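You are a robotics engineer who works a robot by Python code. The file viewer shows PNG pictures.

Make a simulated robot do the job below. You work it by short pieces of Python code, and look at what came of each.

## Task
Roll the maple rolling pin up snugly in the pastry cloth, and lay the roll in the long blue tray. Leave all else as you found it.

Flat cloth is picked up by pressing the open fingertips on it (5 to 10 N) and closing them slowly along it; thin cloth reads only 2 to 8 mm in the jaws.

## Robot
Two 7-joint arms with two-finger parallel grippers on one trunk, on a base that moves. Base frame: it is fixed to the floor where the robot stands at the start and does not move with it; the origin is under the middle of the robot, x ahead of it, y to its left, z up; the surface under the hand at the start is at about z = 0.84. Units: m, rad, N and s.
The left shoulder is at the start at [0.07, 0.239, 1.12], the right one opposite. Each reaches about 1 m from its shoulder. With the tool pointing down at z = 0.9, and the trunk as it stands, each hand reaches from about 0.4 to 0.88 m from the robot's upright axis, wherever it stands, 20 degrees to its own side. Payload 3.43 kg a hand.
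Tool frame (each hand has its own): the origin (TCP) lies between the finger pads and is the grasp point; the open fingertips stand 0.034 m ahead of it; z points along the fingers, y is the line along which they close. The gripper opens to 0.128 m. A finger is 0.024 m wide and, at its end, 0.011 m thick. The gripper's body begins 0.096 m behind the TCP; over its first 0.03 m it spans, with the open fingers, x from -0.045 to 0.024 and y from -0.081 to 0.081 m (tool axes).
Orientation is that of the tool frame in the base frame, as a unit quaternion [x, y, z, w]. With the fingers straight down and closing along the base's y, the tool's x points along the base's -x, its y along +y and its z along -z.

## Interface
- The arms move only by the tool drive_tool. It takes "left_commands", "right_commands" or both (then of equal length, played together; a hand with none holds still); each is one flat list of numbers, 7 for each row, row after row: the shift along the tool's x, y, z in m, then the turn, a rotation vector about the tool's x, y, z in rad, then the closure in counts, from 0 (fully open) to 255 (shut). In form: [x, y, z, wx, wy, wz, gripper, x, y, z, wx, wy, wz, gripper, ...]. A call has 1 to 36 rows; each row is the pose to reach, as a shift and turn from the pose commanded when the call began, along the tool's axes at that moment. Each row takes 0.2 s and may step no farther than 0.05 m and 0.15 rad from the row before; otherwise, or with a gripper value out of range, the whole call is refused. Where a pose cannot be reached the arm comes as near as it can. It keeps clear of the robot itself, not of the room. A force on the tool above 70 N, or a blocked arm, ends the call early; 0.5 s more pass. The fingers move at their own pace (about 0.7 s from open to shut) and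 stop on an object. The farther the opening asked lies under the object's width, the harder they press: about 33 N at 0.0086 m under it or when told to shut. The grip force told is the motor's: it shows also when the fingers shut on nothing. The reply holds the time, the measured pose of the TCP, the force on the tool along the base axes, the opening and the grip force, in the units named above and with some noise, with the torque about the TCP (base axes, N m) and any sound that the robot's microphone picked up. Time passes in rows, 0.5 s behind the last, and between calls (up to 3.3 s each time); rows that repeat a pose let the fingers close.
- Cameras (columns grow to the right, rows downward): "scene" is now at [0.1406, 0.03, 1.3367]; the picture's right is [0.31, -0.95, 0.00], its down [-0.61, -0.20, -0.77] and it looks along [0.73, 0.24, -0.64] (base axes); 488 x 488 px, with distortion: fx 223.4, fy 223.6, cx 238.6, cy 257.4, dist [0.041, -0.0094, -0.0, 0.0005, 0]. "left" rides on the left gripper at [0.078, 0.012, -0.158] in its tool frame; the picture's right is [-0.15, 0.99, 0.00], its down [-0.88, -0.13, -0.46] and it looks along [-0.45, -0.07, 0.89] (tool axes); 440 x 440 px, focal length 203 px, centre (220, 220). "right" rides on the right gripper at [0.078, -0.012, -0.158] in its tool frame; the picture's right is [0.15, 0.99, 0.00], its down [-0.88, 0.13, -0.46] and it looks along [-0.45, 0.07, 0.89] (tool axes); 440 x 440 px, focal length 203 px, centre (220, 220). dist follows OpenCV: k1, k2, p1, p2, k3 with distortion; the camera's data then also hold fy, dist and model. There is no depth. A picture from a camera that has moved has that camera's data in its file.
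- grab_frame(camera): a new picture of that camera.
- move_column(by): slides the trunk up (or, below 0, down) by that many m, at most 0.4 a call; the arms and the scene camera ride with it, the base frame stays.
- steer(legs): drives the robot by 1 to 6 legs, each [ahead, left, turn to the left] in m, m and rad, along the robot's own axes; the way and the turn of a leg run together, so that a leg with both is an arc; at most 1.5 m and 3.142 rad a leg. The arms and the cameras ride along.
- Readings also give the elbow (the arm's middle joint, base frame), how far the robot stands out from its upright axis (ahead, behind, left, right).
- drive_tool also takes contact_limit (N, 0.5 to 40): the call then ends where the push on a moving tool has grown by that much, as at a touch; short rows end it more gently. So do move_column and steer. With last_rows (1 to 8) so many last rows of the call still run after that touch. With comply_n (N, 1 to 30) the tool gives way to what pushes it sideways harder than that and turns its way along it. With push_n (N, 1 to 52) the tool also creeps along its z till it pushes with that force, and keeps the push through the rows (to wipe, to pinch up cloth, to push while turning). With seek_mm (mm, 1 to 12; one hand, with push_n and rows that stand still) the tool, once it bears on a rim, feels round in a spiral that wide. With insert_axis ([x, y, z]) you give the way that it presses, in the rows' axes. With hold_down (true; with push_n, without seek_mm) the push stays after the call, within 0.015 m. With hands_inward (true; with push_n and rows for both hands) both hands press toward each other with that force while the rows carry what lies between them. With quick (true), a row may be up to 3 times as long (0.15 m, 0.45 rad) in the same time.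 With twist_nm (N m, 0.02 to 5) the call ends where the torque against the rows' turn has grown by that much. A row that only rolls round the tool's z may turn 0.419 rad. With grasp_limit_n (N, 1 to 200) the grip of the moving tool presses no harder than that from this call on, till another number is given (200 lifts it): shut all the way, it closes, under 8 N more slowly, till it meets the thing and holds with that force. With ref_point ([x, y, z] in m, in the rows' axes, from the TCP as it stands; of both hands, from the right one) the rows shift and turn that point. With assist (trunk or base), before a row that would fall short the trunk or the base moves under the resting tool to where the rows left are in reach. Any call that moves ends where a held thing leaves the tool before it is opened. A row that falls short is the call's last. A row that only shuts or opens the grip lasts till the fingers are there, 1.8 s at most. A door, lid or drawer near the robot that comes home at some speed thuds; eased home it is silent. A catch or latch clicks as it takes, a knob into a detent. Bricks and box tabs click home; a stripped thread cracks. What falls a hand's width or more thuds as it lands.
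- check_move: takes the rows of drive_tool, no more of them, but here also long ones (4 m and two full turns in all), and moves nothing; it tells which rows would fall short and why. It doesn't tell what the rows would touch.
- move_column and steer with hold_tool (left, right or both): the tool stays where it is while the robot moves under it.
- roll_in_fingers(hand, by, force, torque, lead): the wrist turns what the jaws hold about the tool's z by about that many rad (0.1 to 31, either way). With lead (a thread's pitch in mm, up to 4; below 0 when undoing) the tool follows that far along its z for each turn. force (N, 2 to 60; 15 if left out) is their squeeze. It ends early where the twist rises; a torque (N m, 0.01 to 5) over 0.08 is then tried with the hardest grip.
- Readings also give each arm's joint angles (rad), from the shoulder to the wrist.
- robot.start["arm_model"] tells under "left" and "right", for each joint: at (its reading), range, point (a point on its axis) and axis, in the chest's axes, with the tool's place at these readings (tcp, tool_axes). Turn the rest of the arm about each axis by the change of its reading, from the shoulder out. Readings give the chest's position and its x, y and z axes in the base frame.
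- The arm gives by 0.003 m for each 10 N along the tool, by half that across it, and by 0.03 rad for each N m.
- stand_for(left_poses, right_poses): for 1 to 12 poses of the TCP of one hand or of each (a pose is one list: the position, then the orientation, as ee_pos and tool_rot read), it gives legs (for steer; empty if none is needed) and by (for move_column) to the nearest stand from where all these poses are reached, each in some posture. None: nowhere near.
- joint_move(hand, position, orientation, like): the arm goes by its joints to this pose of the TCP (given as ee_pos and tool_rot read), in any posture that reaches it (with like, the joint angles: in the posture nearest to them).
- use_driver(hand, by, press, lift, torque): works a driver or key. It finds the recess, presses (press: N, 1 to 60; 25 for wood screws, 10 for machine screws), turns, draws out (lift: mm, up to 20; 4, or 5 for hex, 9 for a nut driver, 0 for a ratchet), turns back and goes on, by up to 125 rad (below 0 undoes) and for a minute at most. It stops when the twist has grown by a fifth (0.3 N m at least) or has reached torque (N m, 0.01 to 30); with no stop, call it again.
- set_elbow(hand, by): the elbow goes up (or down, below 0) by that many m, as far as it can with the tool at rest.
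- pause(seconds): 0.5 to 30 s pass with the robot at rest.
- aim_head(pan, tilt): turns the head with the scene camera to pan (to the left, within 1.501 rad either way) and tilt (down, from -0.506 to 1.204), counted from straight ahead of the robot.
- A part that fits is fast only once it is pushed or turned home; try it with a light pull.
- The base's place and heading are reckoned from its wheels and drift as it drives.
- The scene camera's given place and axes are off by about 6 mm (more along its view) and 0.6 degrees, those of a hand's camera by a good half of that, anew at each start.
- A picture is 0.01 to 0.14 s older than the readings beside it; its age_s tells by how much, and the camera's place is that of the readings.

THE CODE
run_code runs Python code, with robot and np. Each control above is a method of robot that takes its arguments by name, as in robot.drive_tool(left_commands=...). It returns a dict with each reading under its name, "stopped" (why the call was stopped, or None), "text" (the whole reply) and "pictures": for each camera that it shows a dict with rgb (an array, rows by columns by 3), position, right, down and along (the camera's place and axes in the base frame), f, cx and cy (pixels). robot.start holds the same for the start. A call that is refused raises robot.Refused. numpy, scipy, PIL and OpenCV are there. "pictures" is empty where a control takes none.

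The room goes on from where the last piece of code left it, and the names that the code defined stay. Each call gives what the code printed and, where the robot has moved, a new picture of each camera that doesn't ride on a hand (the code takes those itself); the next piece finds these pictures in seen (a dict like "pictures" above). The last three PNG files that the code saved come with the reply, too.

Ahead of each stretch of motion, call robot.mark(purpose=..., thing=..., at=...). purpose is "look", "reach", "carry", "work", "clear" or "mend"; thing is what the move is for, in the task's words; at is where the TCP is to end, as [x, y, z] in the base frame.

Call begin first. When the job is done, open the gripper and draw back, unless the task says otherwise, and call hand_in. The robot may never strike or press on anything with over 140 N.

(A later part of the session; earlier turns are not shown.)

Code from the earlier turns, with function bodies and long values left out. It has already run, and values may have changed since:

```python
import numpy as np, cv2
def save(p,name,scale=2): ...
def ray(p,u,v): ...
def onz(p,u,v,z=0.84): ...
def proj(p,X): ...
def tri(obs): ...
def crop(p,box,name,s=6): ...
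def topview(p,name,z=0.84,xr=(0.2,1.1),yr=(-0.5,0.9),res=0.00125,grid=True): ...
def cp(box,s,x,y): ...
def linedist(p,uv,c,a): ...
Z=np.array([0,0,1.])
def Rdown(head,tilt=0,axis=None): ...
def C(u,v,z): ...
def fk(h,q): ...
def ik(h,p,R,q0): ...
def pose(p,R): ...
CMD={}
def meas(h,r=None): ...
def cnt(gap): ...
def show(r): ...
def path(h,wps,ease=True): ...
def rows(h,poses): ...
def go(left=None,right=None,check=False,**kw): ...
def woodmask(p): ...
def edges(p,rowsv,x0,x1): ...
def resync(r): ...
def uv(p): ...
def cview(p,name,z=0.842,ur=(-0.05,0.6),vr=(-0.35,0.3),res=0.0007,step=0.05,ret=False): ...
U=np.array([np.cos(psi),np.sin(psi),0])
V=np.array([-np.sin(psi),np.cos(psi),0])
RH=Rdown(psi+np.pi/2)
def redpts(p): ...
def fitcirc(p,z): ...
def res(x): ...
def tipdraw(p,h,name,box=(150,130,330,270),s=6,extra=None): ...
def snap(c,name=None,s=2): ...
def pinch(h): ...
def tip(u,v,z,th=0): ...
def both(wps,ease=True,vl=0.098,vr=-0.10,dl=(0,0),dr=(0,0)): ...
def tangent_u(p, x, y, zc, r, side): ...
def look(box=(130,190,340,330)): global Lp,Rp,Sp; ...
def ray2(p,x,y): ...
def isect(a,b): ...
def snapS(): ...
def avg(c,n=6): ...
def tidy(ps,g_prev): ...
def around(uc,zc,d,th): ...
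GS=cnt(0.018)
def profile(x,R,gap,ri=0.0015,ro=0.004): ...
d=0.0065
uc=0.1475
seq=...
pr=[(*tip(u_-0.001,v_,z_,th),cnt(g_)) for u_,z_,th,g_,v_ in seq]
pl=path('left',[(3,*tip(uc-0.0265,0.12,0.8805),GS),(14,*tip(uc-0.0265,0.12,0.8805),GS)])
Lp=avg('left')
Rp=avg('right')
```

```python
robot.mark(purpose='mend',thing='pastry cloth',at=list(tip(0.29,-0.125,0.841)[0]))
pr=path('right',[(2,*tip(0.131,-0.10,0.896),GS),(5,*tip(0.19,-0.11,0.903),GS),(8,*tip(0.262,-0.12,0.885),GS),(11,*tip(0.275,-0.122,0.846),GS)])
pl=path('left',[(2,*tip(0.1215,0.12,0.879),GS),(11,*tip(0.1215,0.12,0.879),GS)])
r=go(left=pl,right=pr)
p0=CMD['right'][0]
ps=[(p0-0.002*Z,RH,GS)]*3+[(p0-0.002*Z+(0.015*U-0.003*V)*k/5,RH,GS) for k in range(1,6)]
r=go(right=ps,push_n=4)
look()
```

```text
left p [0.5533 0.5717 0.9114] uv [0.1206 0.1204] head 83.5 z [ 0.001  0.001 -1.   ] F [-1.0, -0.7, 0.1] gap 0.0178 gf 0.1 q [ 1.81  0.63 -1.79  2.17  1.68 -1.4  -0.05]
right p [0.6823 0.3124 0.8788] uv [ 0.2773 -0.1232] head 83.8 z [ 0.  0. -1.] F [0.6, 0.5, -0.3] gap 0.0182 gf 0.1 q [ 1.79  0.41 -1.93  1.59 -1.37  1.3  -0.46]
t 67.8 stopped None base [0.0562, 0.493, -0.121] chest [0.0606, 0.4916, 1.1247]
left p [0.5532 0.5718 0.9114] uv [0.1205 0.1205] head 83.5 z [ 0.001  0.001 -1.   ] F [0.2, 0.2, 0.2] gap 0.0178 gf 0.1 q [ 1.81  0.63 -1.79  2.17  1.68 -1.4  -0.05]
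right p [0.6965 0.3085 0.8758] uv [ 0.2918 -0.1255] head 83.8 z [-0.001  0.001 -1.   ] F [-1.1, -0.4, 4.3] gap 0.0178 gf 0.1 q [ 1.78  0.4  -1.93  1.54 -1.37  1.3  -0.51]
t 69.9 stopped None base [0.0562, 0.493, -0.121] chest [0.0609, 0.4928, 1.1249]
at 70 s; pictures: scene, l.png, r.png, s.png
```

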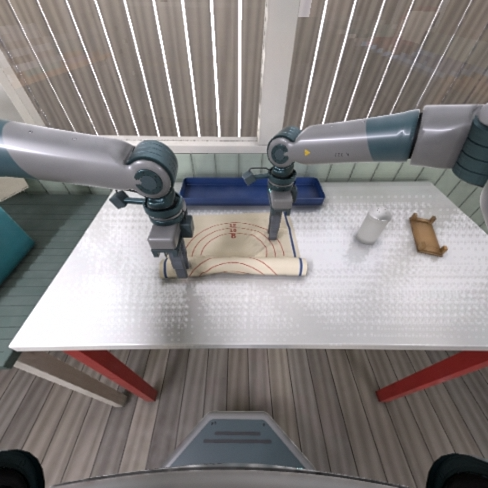

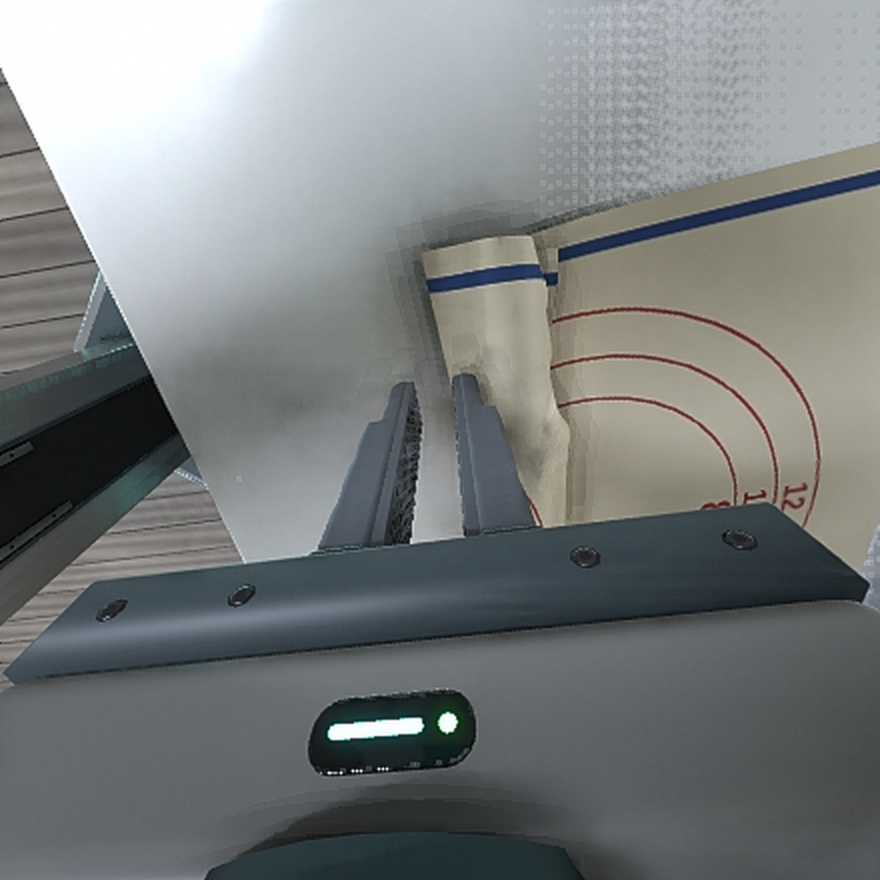

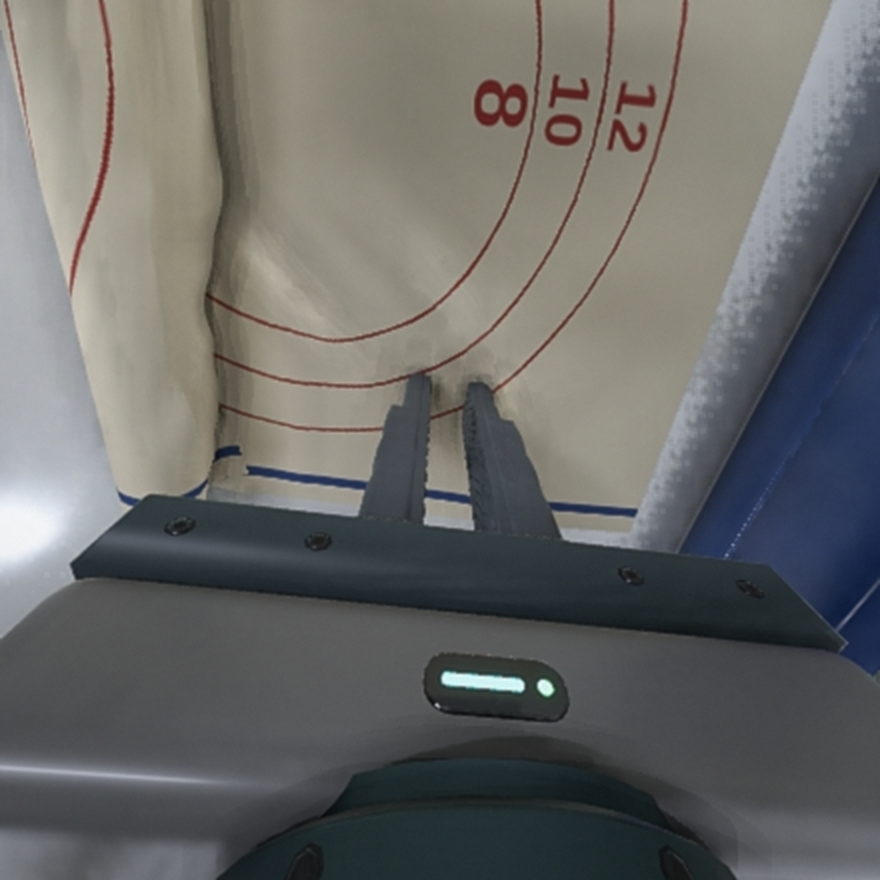

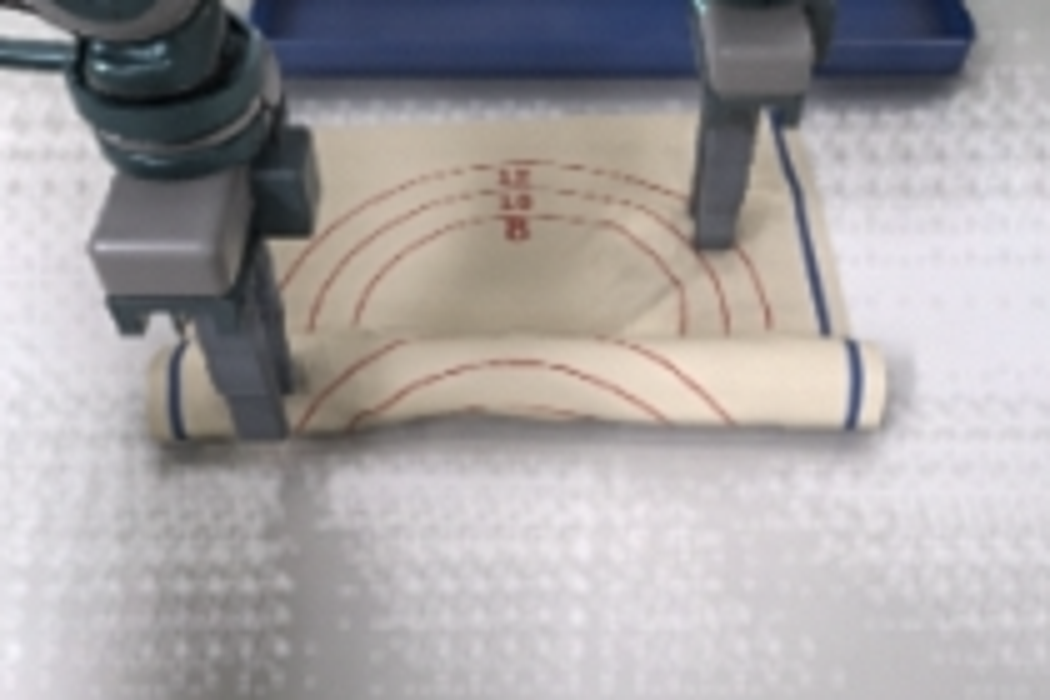

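```python
Lp=avg('left'); Rp=avg('right'); Sp=avg('scene')
crop(Sp,(150,245,315,290),'s.png',8); crop(Rp,(0,0,150,270),'b.png',4); crop(Lp,(195,100,305,275),'a.png',6)
sb=(130,190)
print('back S',[(tangent_u(Sp,*cp(sb,5,x,y),0.8617,0.0216,-1),uv(onz(Sp,*cp(sb,5,x,y),0.85))[1]) for x,y in [(170,440),(320,435),(400,418),(480,408),(560,414),(650,424),(750,429),(860,431)]])
print('front S',[(tangent_u(Sp,*cp(sb,5,x,y),0.8617,0.0216,1),uv(onz(Sp,*cp(sb,5,x,y),0.87))[1]) for x,y in [(170,345),(320,333),(400,338),(480,335),(560,334),(650,336),(750,338),(860,340)]])
print('back R',[(tangent_u(Rp,x/2-.5,y/2-.5,0.8617,0.0216,-1),uv(onz(Rp,x/2,y/2,0.88))[1]) for x,y in [(10,60),(35,170),(72,300),(118,490)]])
print('front R',[(tangent_u(Rp,x/2-.5,y/2-.5,0.8617,0.0216,1),uv(onz(Rp,x/2,y/2,0.85))[1]) for x,y in [(207,20),(220,190),(206,300),(218,400),(208,485)]])
print('back L',[(tangent_u(Lp,x/2-.5,y/2-.5,0.8617,0.0216,-1),uv(onz(Lp,x/2,y/2,0.86))[1]) for x,y in [(424,255),(440,330),(450,375)]])
print('front L',[(tangent_u(Lp,x/2-.5,y/2-.5,0.8617,0.0216,1),uv(onz(Lp,x/2,y/2,0.86))[1]) for x,y in [(533,240),(551,330),(556,400),(569,440),(567,510)]])
```

```text
back S [(np.float64(0.1385), np.float64(0.1792)), (np.float64(0.1408), np.float64(0.1013)), (np.float64(0.1515), np.float64(0.0601)), (np.float64(0.1578), np.float64(0.0176)), (np.float64(0.1533), np.float64(-0.0253)), (np.float64(0.1462), np.float64(-0.073)), (np.float64(0.1425), np.float64(-0.1256)), (np.float64(0.1407), np.float64(-0.1832))]
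front S [(np.float64(0.1473), np.float64(0.1843)), (np.float64(0.155), np.float64(0.1049)), (np.float64(0.151), np.float64(0.0611)), (np.float64(0.1527), np.float64(0.0177)), (np.float64(0.153), np.float64(-0.0259)), (np.float64(0.1511), np.float64(-0.0748)), (np.float64(0.1492), np.float64(-0.1289)), (np.float64(0.1472), np.float64(-0.188))]
back R [(np.float64(0.1618), np.float64(-0.0217)), (np.float64(0.1607), np.float64(-0.0492)), (np.float64(0.1618), np.float64(-0.0896)), (np.float64(0.1603), np.float64(-0.1748))]
front R [(np.float64(0.1741), np.float64(0.0037)), (np.float64(0.1734), np.float64(-0.046)), (np.float64(0.1631), np.float64(-0.0893)), (np.float64(0.1634), np.float64(-0.1368)), (np.float64(0.1527), np.float64(-0.1888))]
back L [(np.float64(0.1454), np.float64(0.1867)), (np.float64(0.1478), np.float64(0.1506)), (np.float64(0.1496), np.float64(0.126))]
front L [(np.float64(0.1528), np.float64(0.1855)), (np.float64(0.1599), np.float64(0.1422)), (np.float64(0.1618), np.float64(0.1028)), (np.float64(0.1686), np.float64(0.0763)), (np.float64(0.1673), np.float64(0.0252))]
at 70 s; pictures: s.png, b.png, a.png
```

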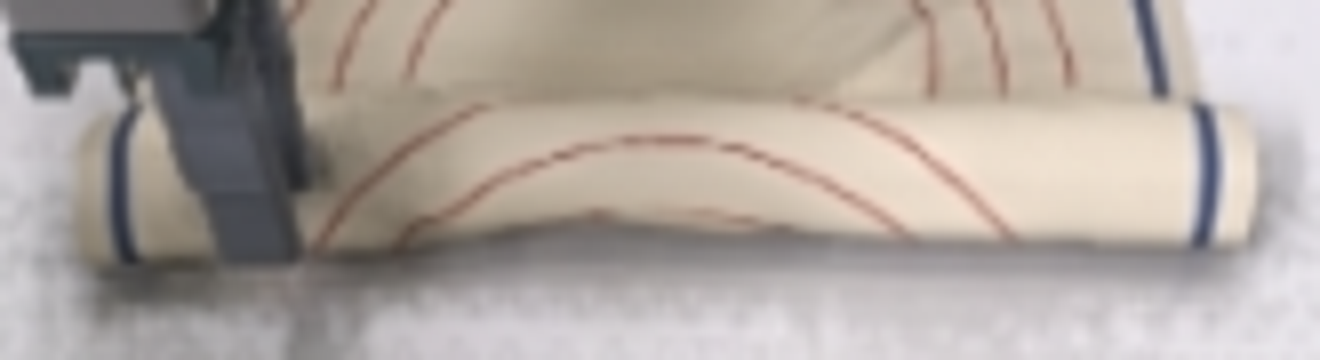

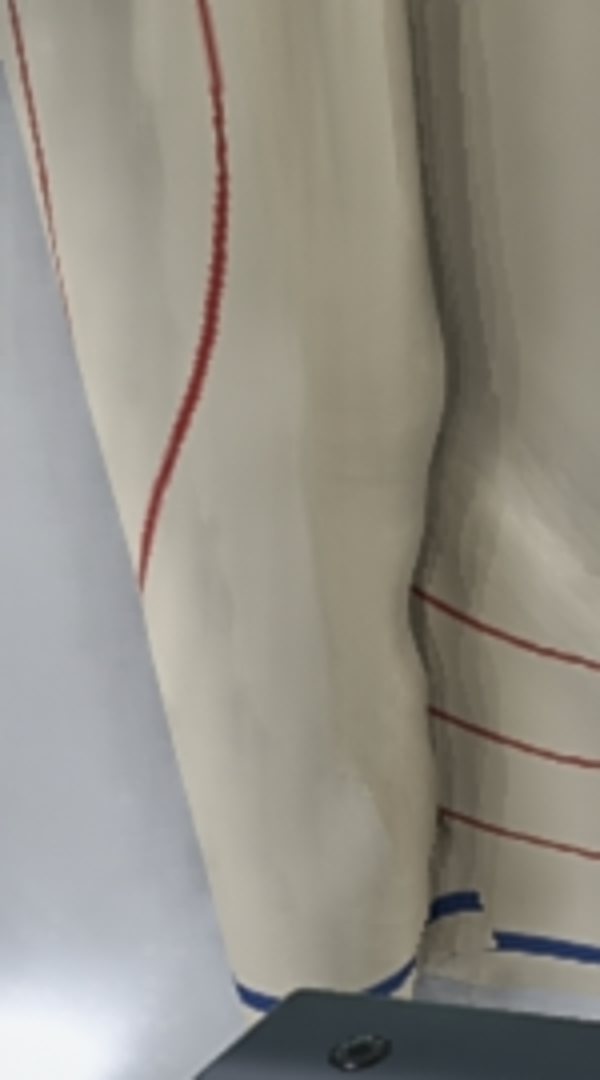

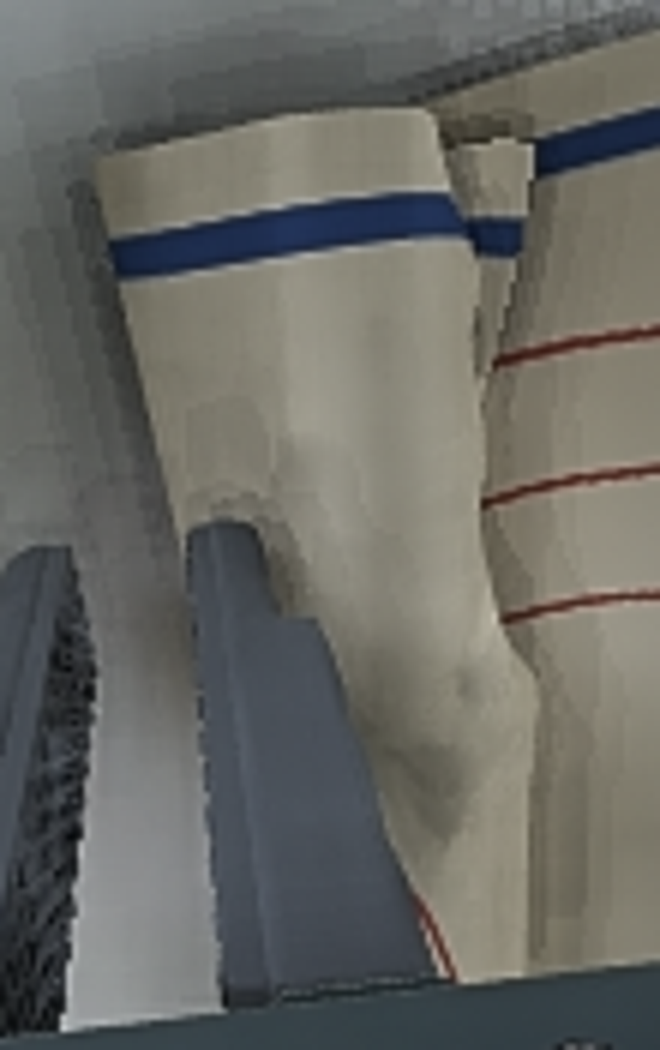

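```python
def stroke_rows(h,x0,x1,R,n=11,pre=3,drop=0.004,du=0.0):
    p0=CMD[h][0]
    xs=np.linspace(x0,x1,200); pf=np.array([profile(x,R,0.018) for x in xs])
    duc=np.r_[0,np.cumsum(np.diff(xs)/np.cos(pf[1:,1]))]; uh=duc+(xs-x0)
    s=np.linspace(0,1,n+1)[1:]; s=0.5*s+0.5*(3*s*s-2*s**3)
    o=[(p0-drop*Z,RH,GS)]*pre
    for k in s:
        t=k*uh[-1]; o.append((p0+U*(t+du*k)+Z*(np.interp(t,uh,pf[:,0])-pf[0,0]-drop),RH,GS))
    return o,duc[-1]
VL,VR=0.10,-0.11
robot.mark(purpose='reach',thing='the roll',at=list(tip(0.139,VR,0.888)[0]))
pr=path('right',[(3,*tip(0.285,-0.124,0.872),GS),(6,*tip(0.215,-0.118,0.904),GS),(9,*tip(0.150,VR,0.904),GS),(12,*tip(0.138,VR,0.8885),GS)])
pl=path('left',[(6,*tip(0.1215,0.12,0.879),GS),(9,*tip(0.126,0.115,0.895),GS),(12,*tip(0.137,VL,0.8885),GS)])
r=go(left=pl,right=pr)
sl,dl_=stroke_rows('left',-0.021,0.030,0.0218,n=12); sr,_=stroke_rows('right',-0.021,0.030,0.0218,n=12); print(dl_)
robot.mark(purpose='work',thing='the roll',at=list(sr[-1][0]))
r=go(left=sl,right=sr,push_n=6)
look()
```

```text
left p [0.5663 0.5502 0.9217] uv [0.1359 0.1005] head 83.5 z [ 0.001  0.001 -1.   ] F [0.5, -0.6, 0.0] gap 0.0178 gf 0.0 q [ 1.81  0.58 -1.77  2.11  1.7  -1.41 -0.07]
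right p [0.5471 0.3413 0.9198] uv [ 0.1398 -0.1093] head 83.2 z [ 0.  0. -1.] F [-0.3, 0.3, -0.8] gap 0.0178 gf 0.0 q [ 1.92  0.49 -1.92  2.06 -1.38  1.28 -0.08]
t 73.2 stopped None base [0.0562, 0.493, -0.121] chest [0.0613, 0.4911, 1.125]
0.05263722884945516
left p [0.6689 0.5377 0.9126] uv [0.2393 0.0993] head 83.7 z [-0.003  0.003 -1.   ] F [-0.3, -0.9, 0.6] gap 0.0177 gf 0.1 q [ 1.75  0.52 -1.76  1.76  1.7  -1.45 -0.34]
right p [0.6498 0.3296 0.9121] uv [ 0.2431 -0.1096] head 83.2 z [-0.001  0.001 -1.   ] F [0.3, -0.5, 1.8] gap 0.018 gf 0.2 q [ 1.84  0.43 -1.9   1.71 -1.35  1.33 -0.35]
t 76.7 stopped None base [0.0563, 0.493, -0.121] chest [0.0618, 0.491, 1.1249]
at 77 s; pictures: scene, l.png, r.png, s.png
```

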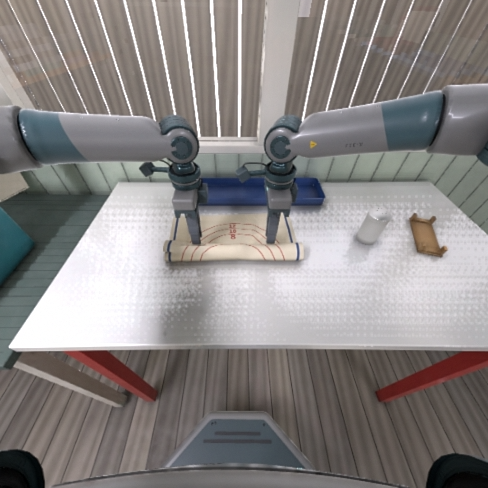

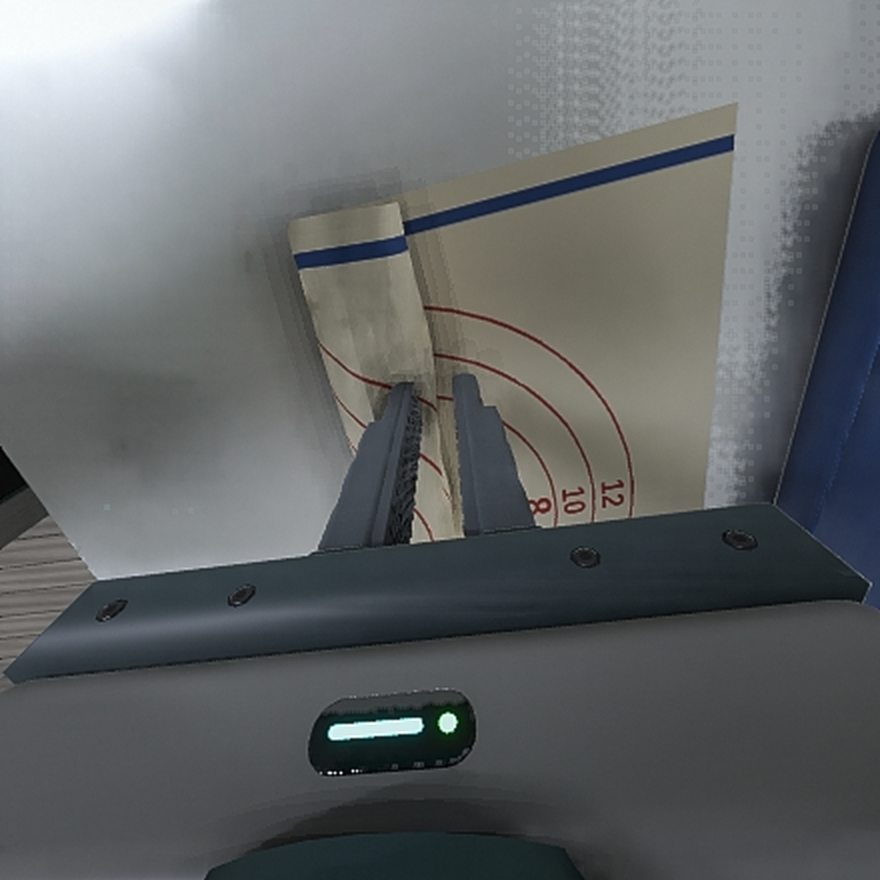

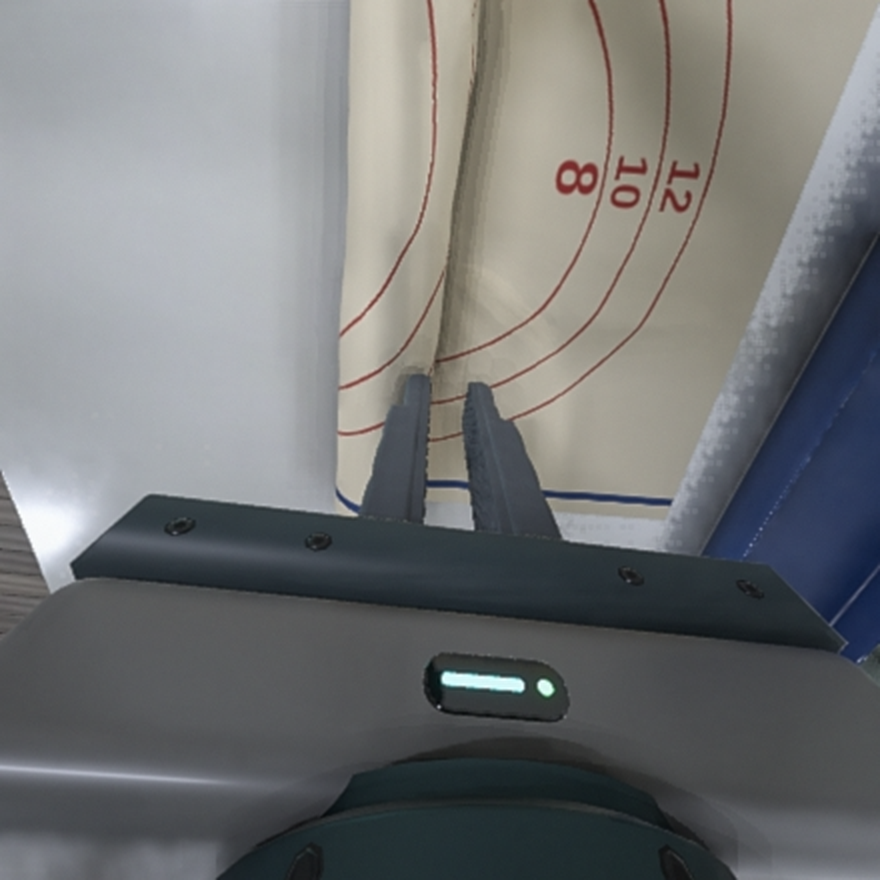

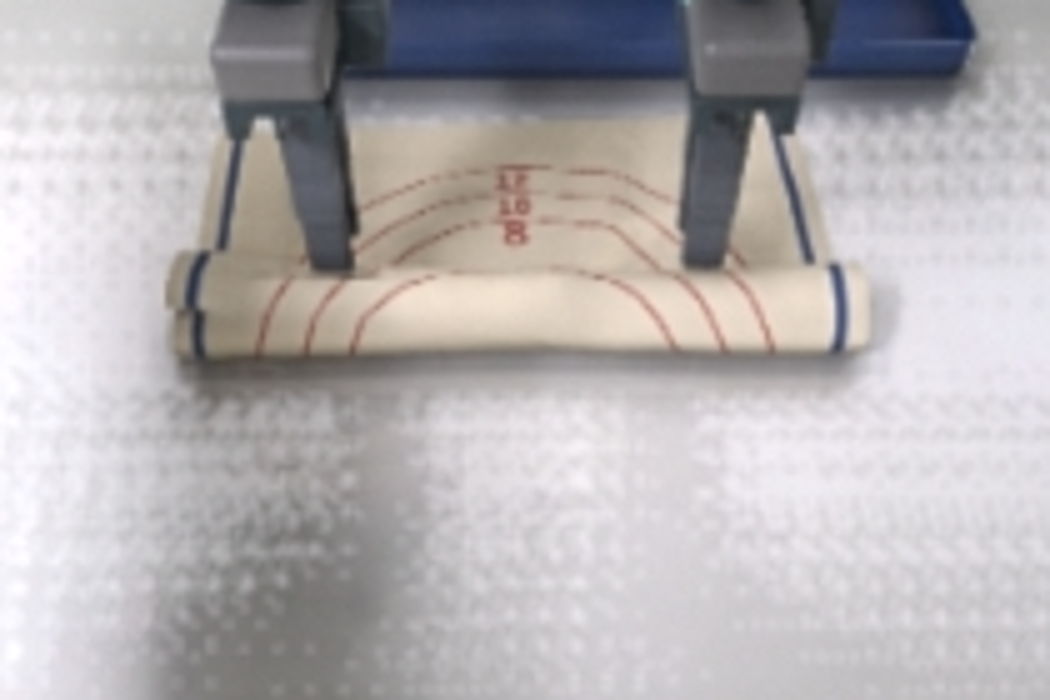

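```python
def outl(p,pts,side,R=0.022,zc=0.8622): return [(float(tangent_u(p,x/2-.5,y/2-.5,zc,R,side)),float(uv(onz(p,x/2,y/2,0.86))[1])) for x,y in pts]
print('back R',outl(Rp,[(350,20),(347,200),(340,340),(336,480)],-1))
print('front R',outl(Rp,[(478,20),(455,200),(436,350)],1))
print('back L',outl(Lp,[(289,225),(313,330),(350,450)],-1))
print('front L',outl(Lp,[(400,205),(428,320),(437,400),(450,500)],1))
cview(Rp,'a.png',ur=(0.1,0.5),vr=(-0.25,0.2),res=0.0005); cview(Lp,'c.png',ur=(0.1,0.5),vr=(-0.1,0.3),res=0.0005)
```

```text
back R [(0.2097, 0.0331), (0.2101, -0.027), (0.2082, -0.091), (0.2074, -0.1785)]
front R [(0.2131, 0.0398), (0.2131, -0.0204), (0.2132, -0.0893)]
back L [(0.2063, 0.1886), (0.2037, 0.1405), (0.2053, 0.0689)]
front L [(0.2127, 0.189), (0.2172, 0.1368), (0.2153, 0.0929), (0.2134, 0.0244)]
at 77 s; pictures: a.png, c.png
```

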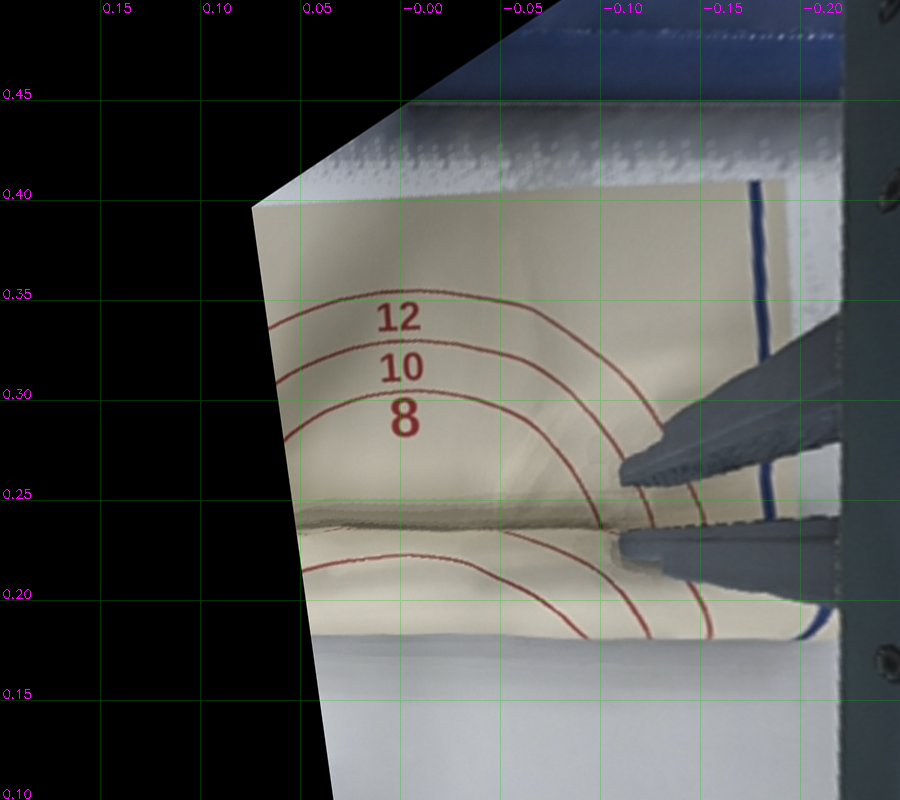

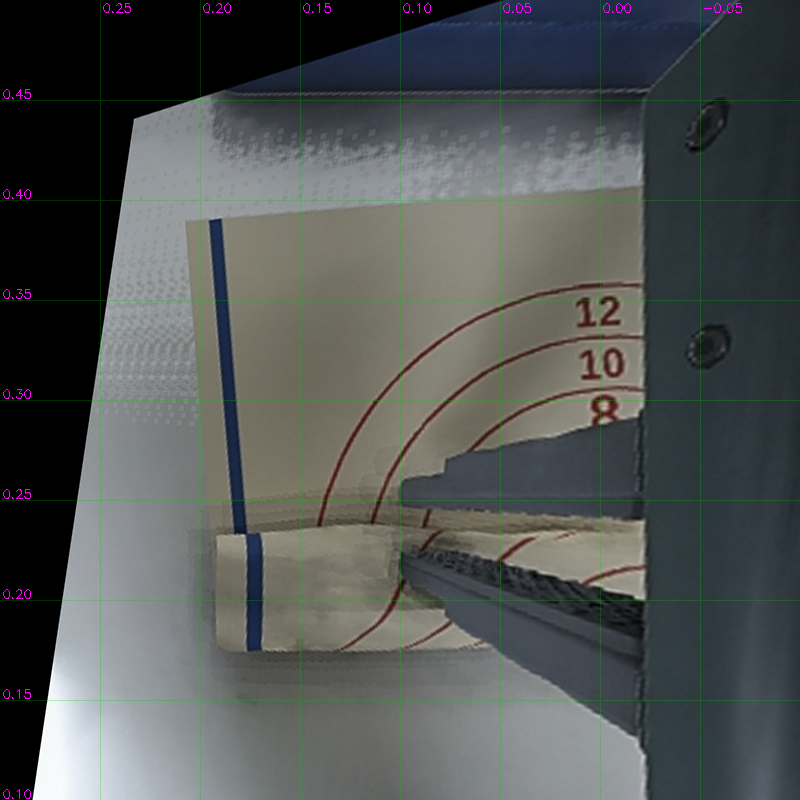

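```python
def reset_and_stroke(uc,R=0.0225,x0=-0.026,x1=0.030,ucr=None,push=6):
    ucr=uc if ucr is None else ucr
    top=0.8412+2*R-0.001
    b={}
    for h,v,c_ in (('left',VL,uc),('right',VR,ucr)):
        u0=uv(CMD[h][0])[0]
        b[h]=path(h,[(2,*tip(u0-0.001,v,top+0.010),GS),(4,*tip((u0+c_+x0)/2,v,top+0.018),GS),(6,*tip(c_+x0+0.003,v,top+0.012),GS),(8,*tip(c_+x0,v,top+0.003),GS)])
    robot.mark(purpose='reach',thing='the roll',at=list(b['right'][-1][0]))
    r=go(**b)
    sl,d_=stroke_rows('left',x0,x1,R,n=12,pre=2,drop=0.004); sr,_=stroke_rows('right',x0,x1,R,n=12,pre=2,drop=0.004); print('roll by',d_)
    robot.mark(purpose='work',thing='the roll',at=list(sr[-1][0]))
    return go(left=sl,right=sr,push_n=push)
r=reset_and_stroke(0.2095,ucr=0.210)
look((130,170,340,310))
```

```text
left p [0.6137 0.5456 0.9217] uv [0.1835 0.1011] head 83.7 z [ 0.004 -0.007 -1.   ] F [-0.2, 0.3, -0.4] gap 0.0178 gf 0.0 q [ 1.78  0.56 -1.75  1.96  1.7  -1.44 -0.19]
right p [0.5896 0.3354 0.9224] uv [ 0.1826 -0.1105] head 83.7 z [ 0.007 -0.002 -1.   ] F [-0.5, 0.4, 0.5] gap 0.0179 gf 0.0 q [ 1.88  0.48 -1.88  1.93 -1.38  1.32 -0.19]
t 79.4 stopped None base [0.0563, 0.493, -0.121] chest [0.0604, 0.4921, 1.1261]
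roll by 0.05775302002883125
left p [0.7263 0.5318 0.9118] uv [0.297  0.0997] head 83.5 z [ 0.001 -0.004 -1.   ] F [0.1, 0.4, 0.7] gap 0.0178 gf 0.1 q [ 1.71  0.46 -1.72  1.54  1.69 -1.48 -0.49]
right p [0.7019 0.3244 0.9138] uv [ 0.2955 -0.1091] head 83.7 z [ 0.006  0.003 -1.   ] F [0.8, 1.0, 4.9] gap 0.0177 gf 0.1 q [ 1.79  0.38 -1.86  1.51 -1.36  1.38 -0.5 ]
t 82.7 stopped None base [0.0563, 0.493, -0.121] chest [0.0617, 0.4926, 1.1254]
at 83 s; pictures: scene, l.png, r.png, s.png
```

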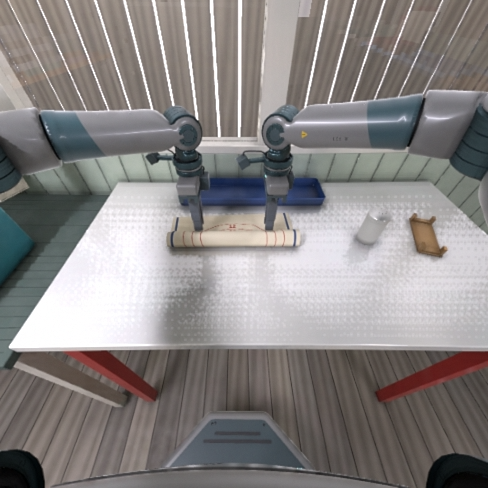

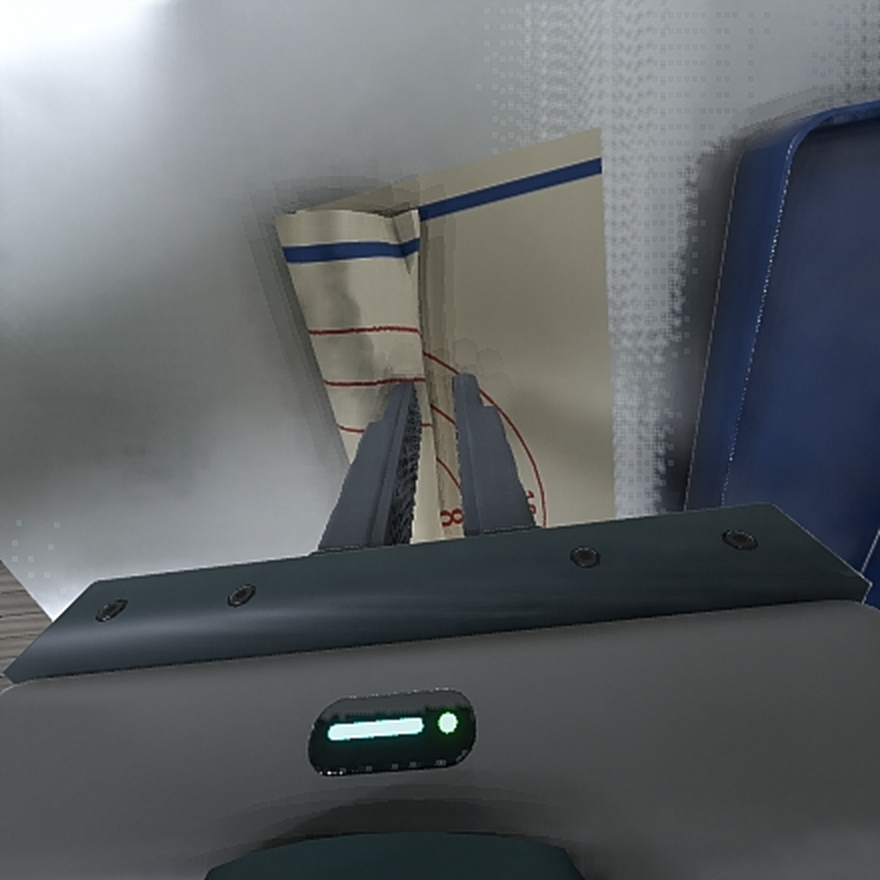

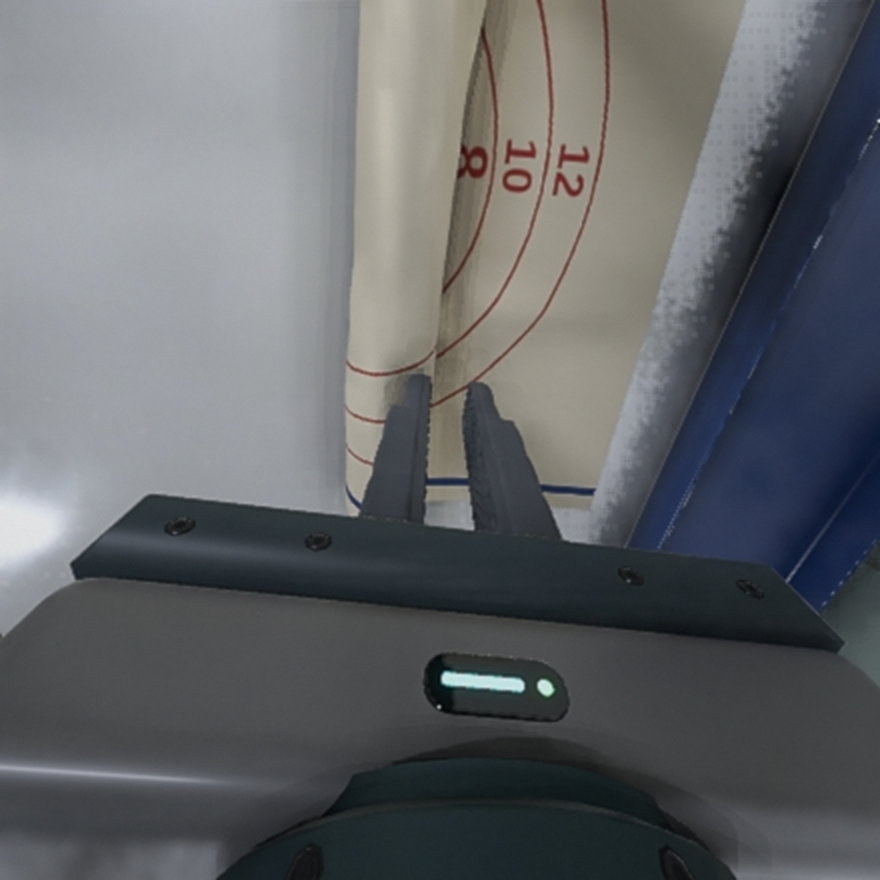

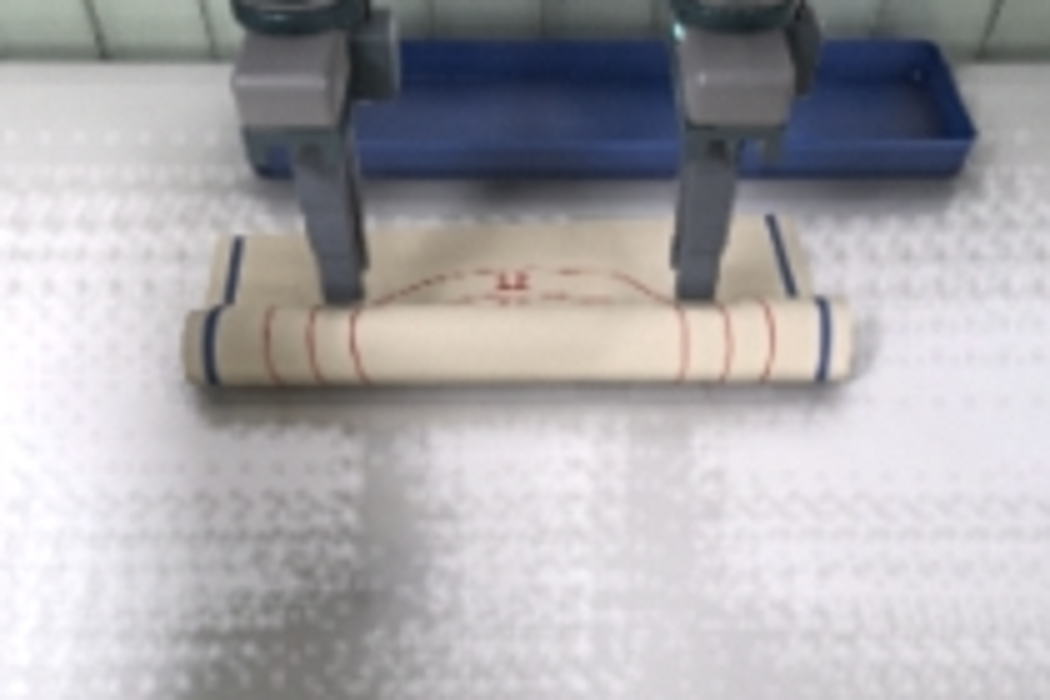

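```python
print('back R',outl(Rp,[(359,20),(355,200),(347,350),(346,480)],-1,0.0225,0.8628))
print('front R',outl(Rp,[(485,20),(455,200),(436,350)],1,0.0225,0.8628))
print('back L',outl(Lp,[(276,220),(310,335),(347,455)],-1,0.0225,0.8628))
print('front L',outl(Lp,[(418,215),(421,320),(428,400),(440,500)],1,0.0225,0.8628))
print('tail L',[uv(onz(Lp,x/2,y/2,0.841)) for x,y in [(601,128),(607,320),(614,510)]],'R',[uv(onz(Rp,x/2,y/2,0.841)) for x,y in [(745,5),(660,280),(588,508)]])
sb=(130,170)
print('rim',isect(ray2(Sp,*cp(sb,5,520,143)),ray2(Lp,750/2,360/2)),isect(ray2(Sp,*cp(sb,5,520,143)),ray2(Rp,770/2,325/2)))
print('foot',uv(onz(Lp,712/2,340/2,0.841)),uv(onz(Rp,740/2,290/2,0.841)),uv(onz(Sp,*cp(sb,5,520,178),0.841)))
crop(Lp,(125,85,235,200),'a.png',8)
```

```text
back R [(0.2659, 0.0337), (0.2668, -0.0272), (0.2656, -0.0973), (0.2676, -0.1801)]
front R [(0.2681, 0.0408), (0.2658, -0.0206), (0.2664, -0.0905)]
back L [(0.2618, 0.191), (0.2619, 0.1381), (0.263, 0.0657)]
front L [(0.279, 0.1835), (0.2726, 0.1371), (0.2693, 0.0934), (0.266, 0.0248)]
tail L [array([0.3899, 0.2061, 0.841 ]), array([0.3964, 0.1181, 0.841 ]), array([ 0.407 , -0.0161,  0.841 ])] R [array([0.3984, 0.0678, 0.841 ]), array([ 0.4044, -0.0405,  0.841 ]), array([ 0.4117, -0.1929,  0.841 ])]
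rim [0.4677 0.8573] [0.4551 0.8659]
foot [0.4561 0.0979 0.841 ] [ 0.4497 -0.0391  0.841 ] [ 0.4484 -0.0024  0.841 ]
at 83 s; pictures: a.png
```

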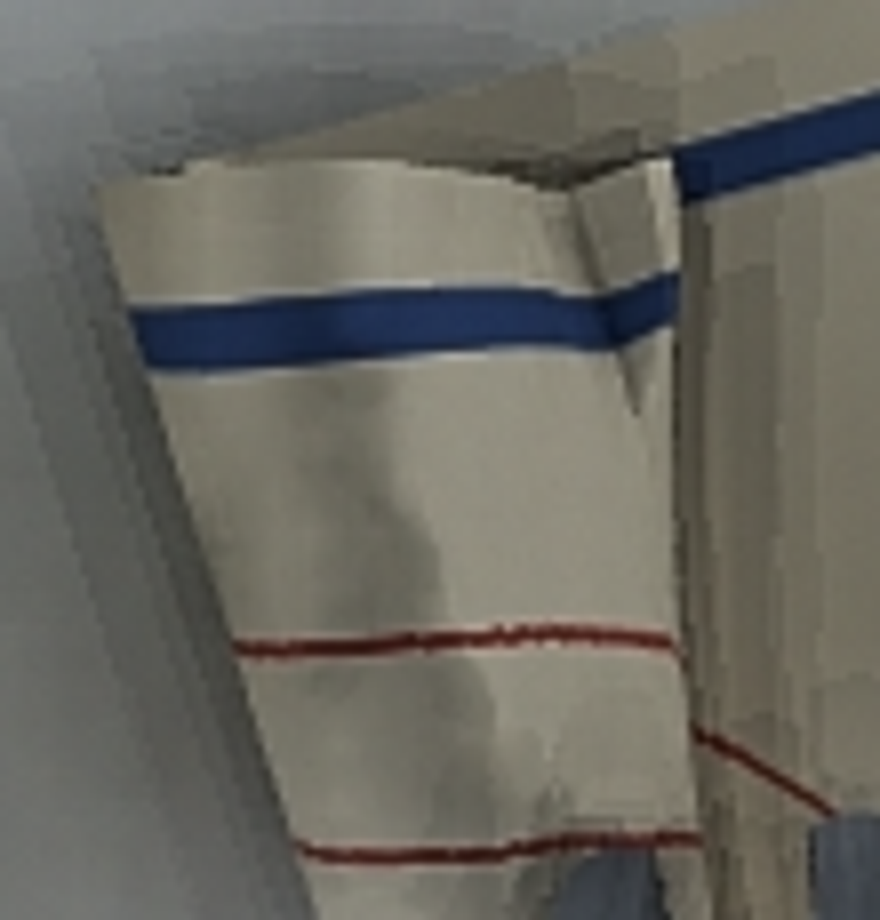

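```python
VL=0.115
r=reset_and_stroke(0.2655,R=0.0228,ucr=0.266,x0=-0.027,x1=0.030,push=5)
look((130,170,340,310))
```

```text
left p [0.6718 0.5538 0.923 ] uv [0.2404 0.1156] head 83.7 z [ 0.006  0.003 -1.   ] F [-0.3, -0.3, -0.4] gap 0.0178 gf 0.1 q [ 1.75  0.55 -1.72  1.78  1.7  -1.48 -0.35]
right p [0.6465 0.3267 0.9214] uv [ 0.2402 -0.1129] head 84.0 z [-0.002 -0.007 -1.   ] F [-0.4, -0.7, 0.3] gap 0.0181 gf 0.0 q [ 1.84  0.44 -1.86  1.72 -1.36  1.37 -0.36]
t 84.8 stopped None base [0.0563, 0.493, -0.121] chest [0.0617, 0.492, 1.1231]
roll by 0.05879211147592998
left p [0.7854 0.5419 0.9118] uv [0.3546 0.1162] head 83.8 z [ 0.003  0.003 -1.   ] F [0.3, 0.0, 0.7] gap 0.0178 gf 0.1 q [ 1.68  0.4  -1.69  1.3   1.68 -1.52 -0.67]
right p [0.7621 0.3151 0.9135] uv [ 0.3563 -0.1117] head 83.9 z [-0.004 -0.004 -1.   ] F [1.2, 0.0, 2.9] gap 0.0176 gf 0.1 q [ 1.75  0.29 -1.83  1.23 -1.34  1.44 -0.69]
t 88.1 stopped None base [0.0563, 0.493, -0.121] chest [0.0622, 0.4919, 1.123]
at 88 s; pictures: scene, l.png, r.png, s.png
```

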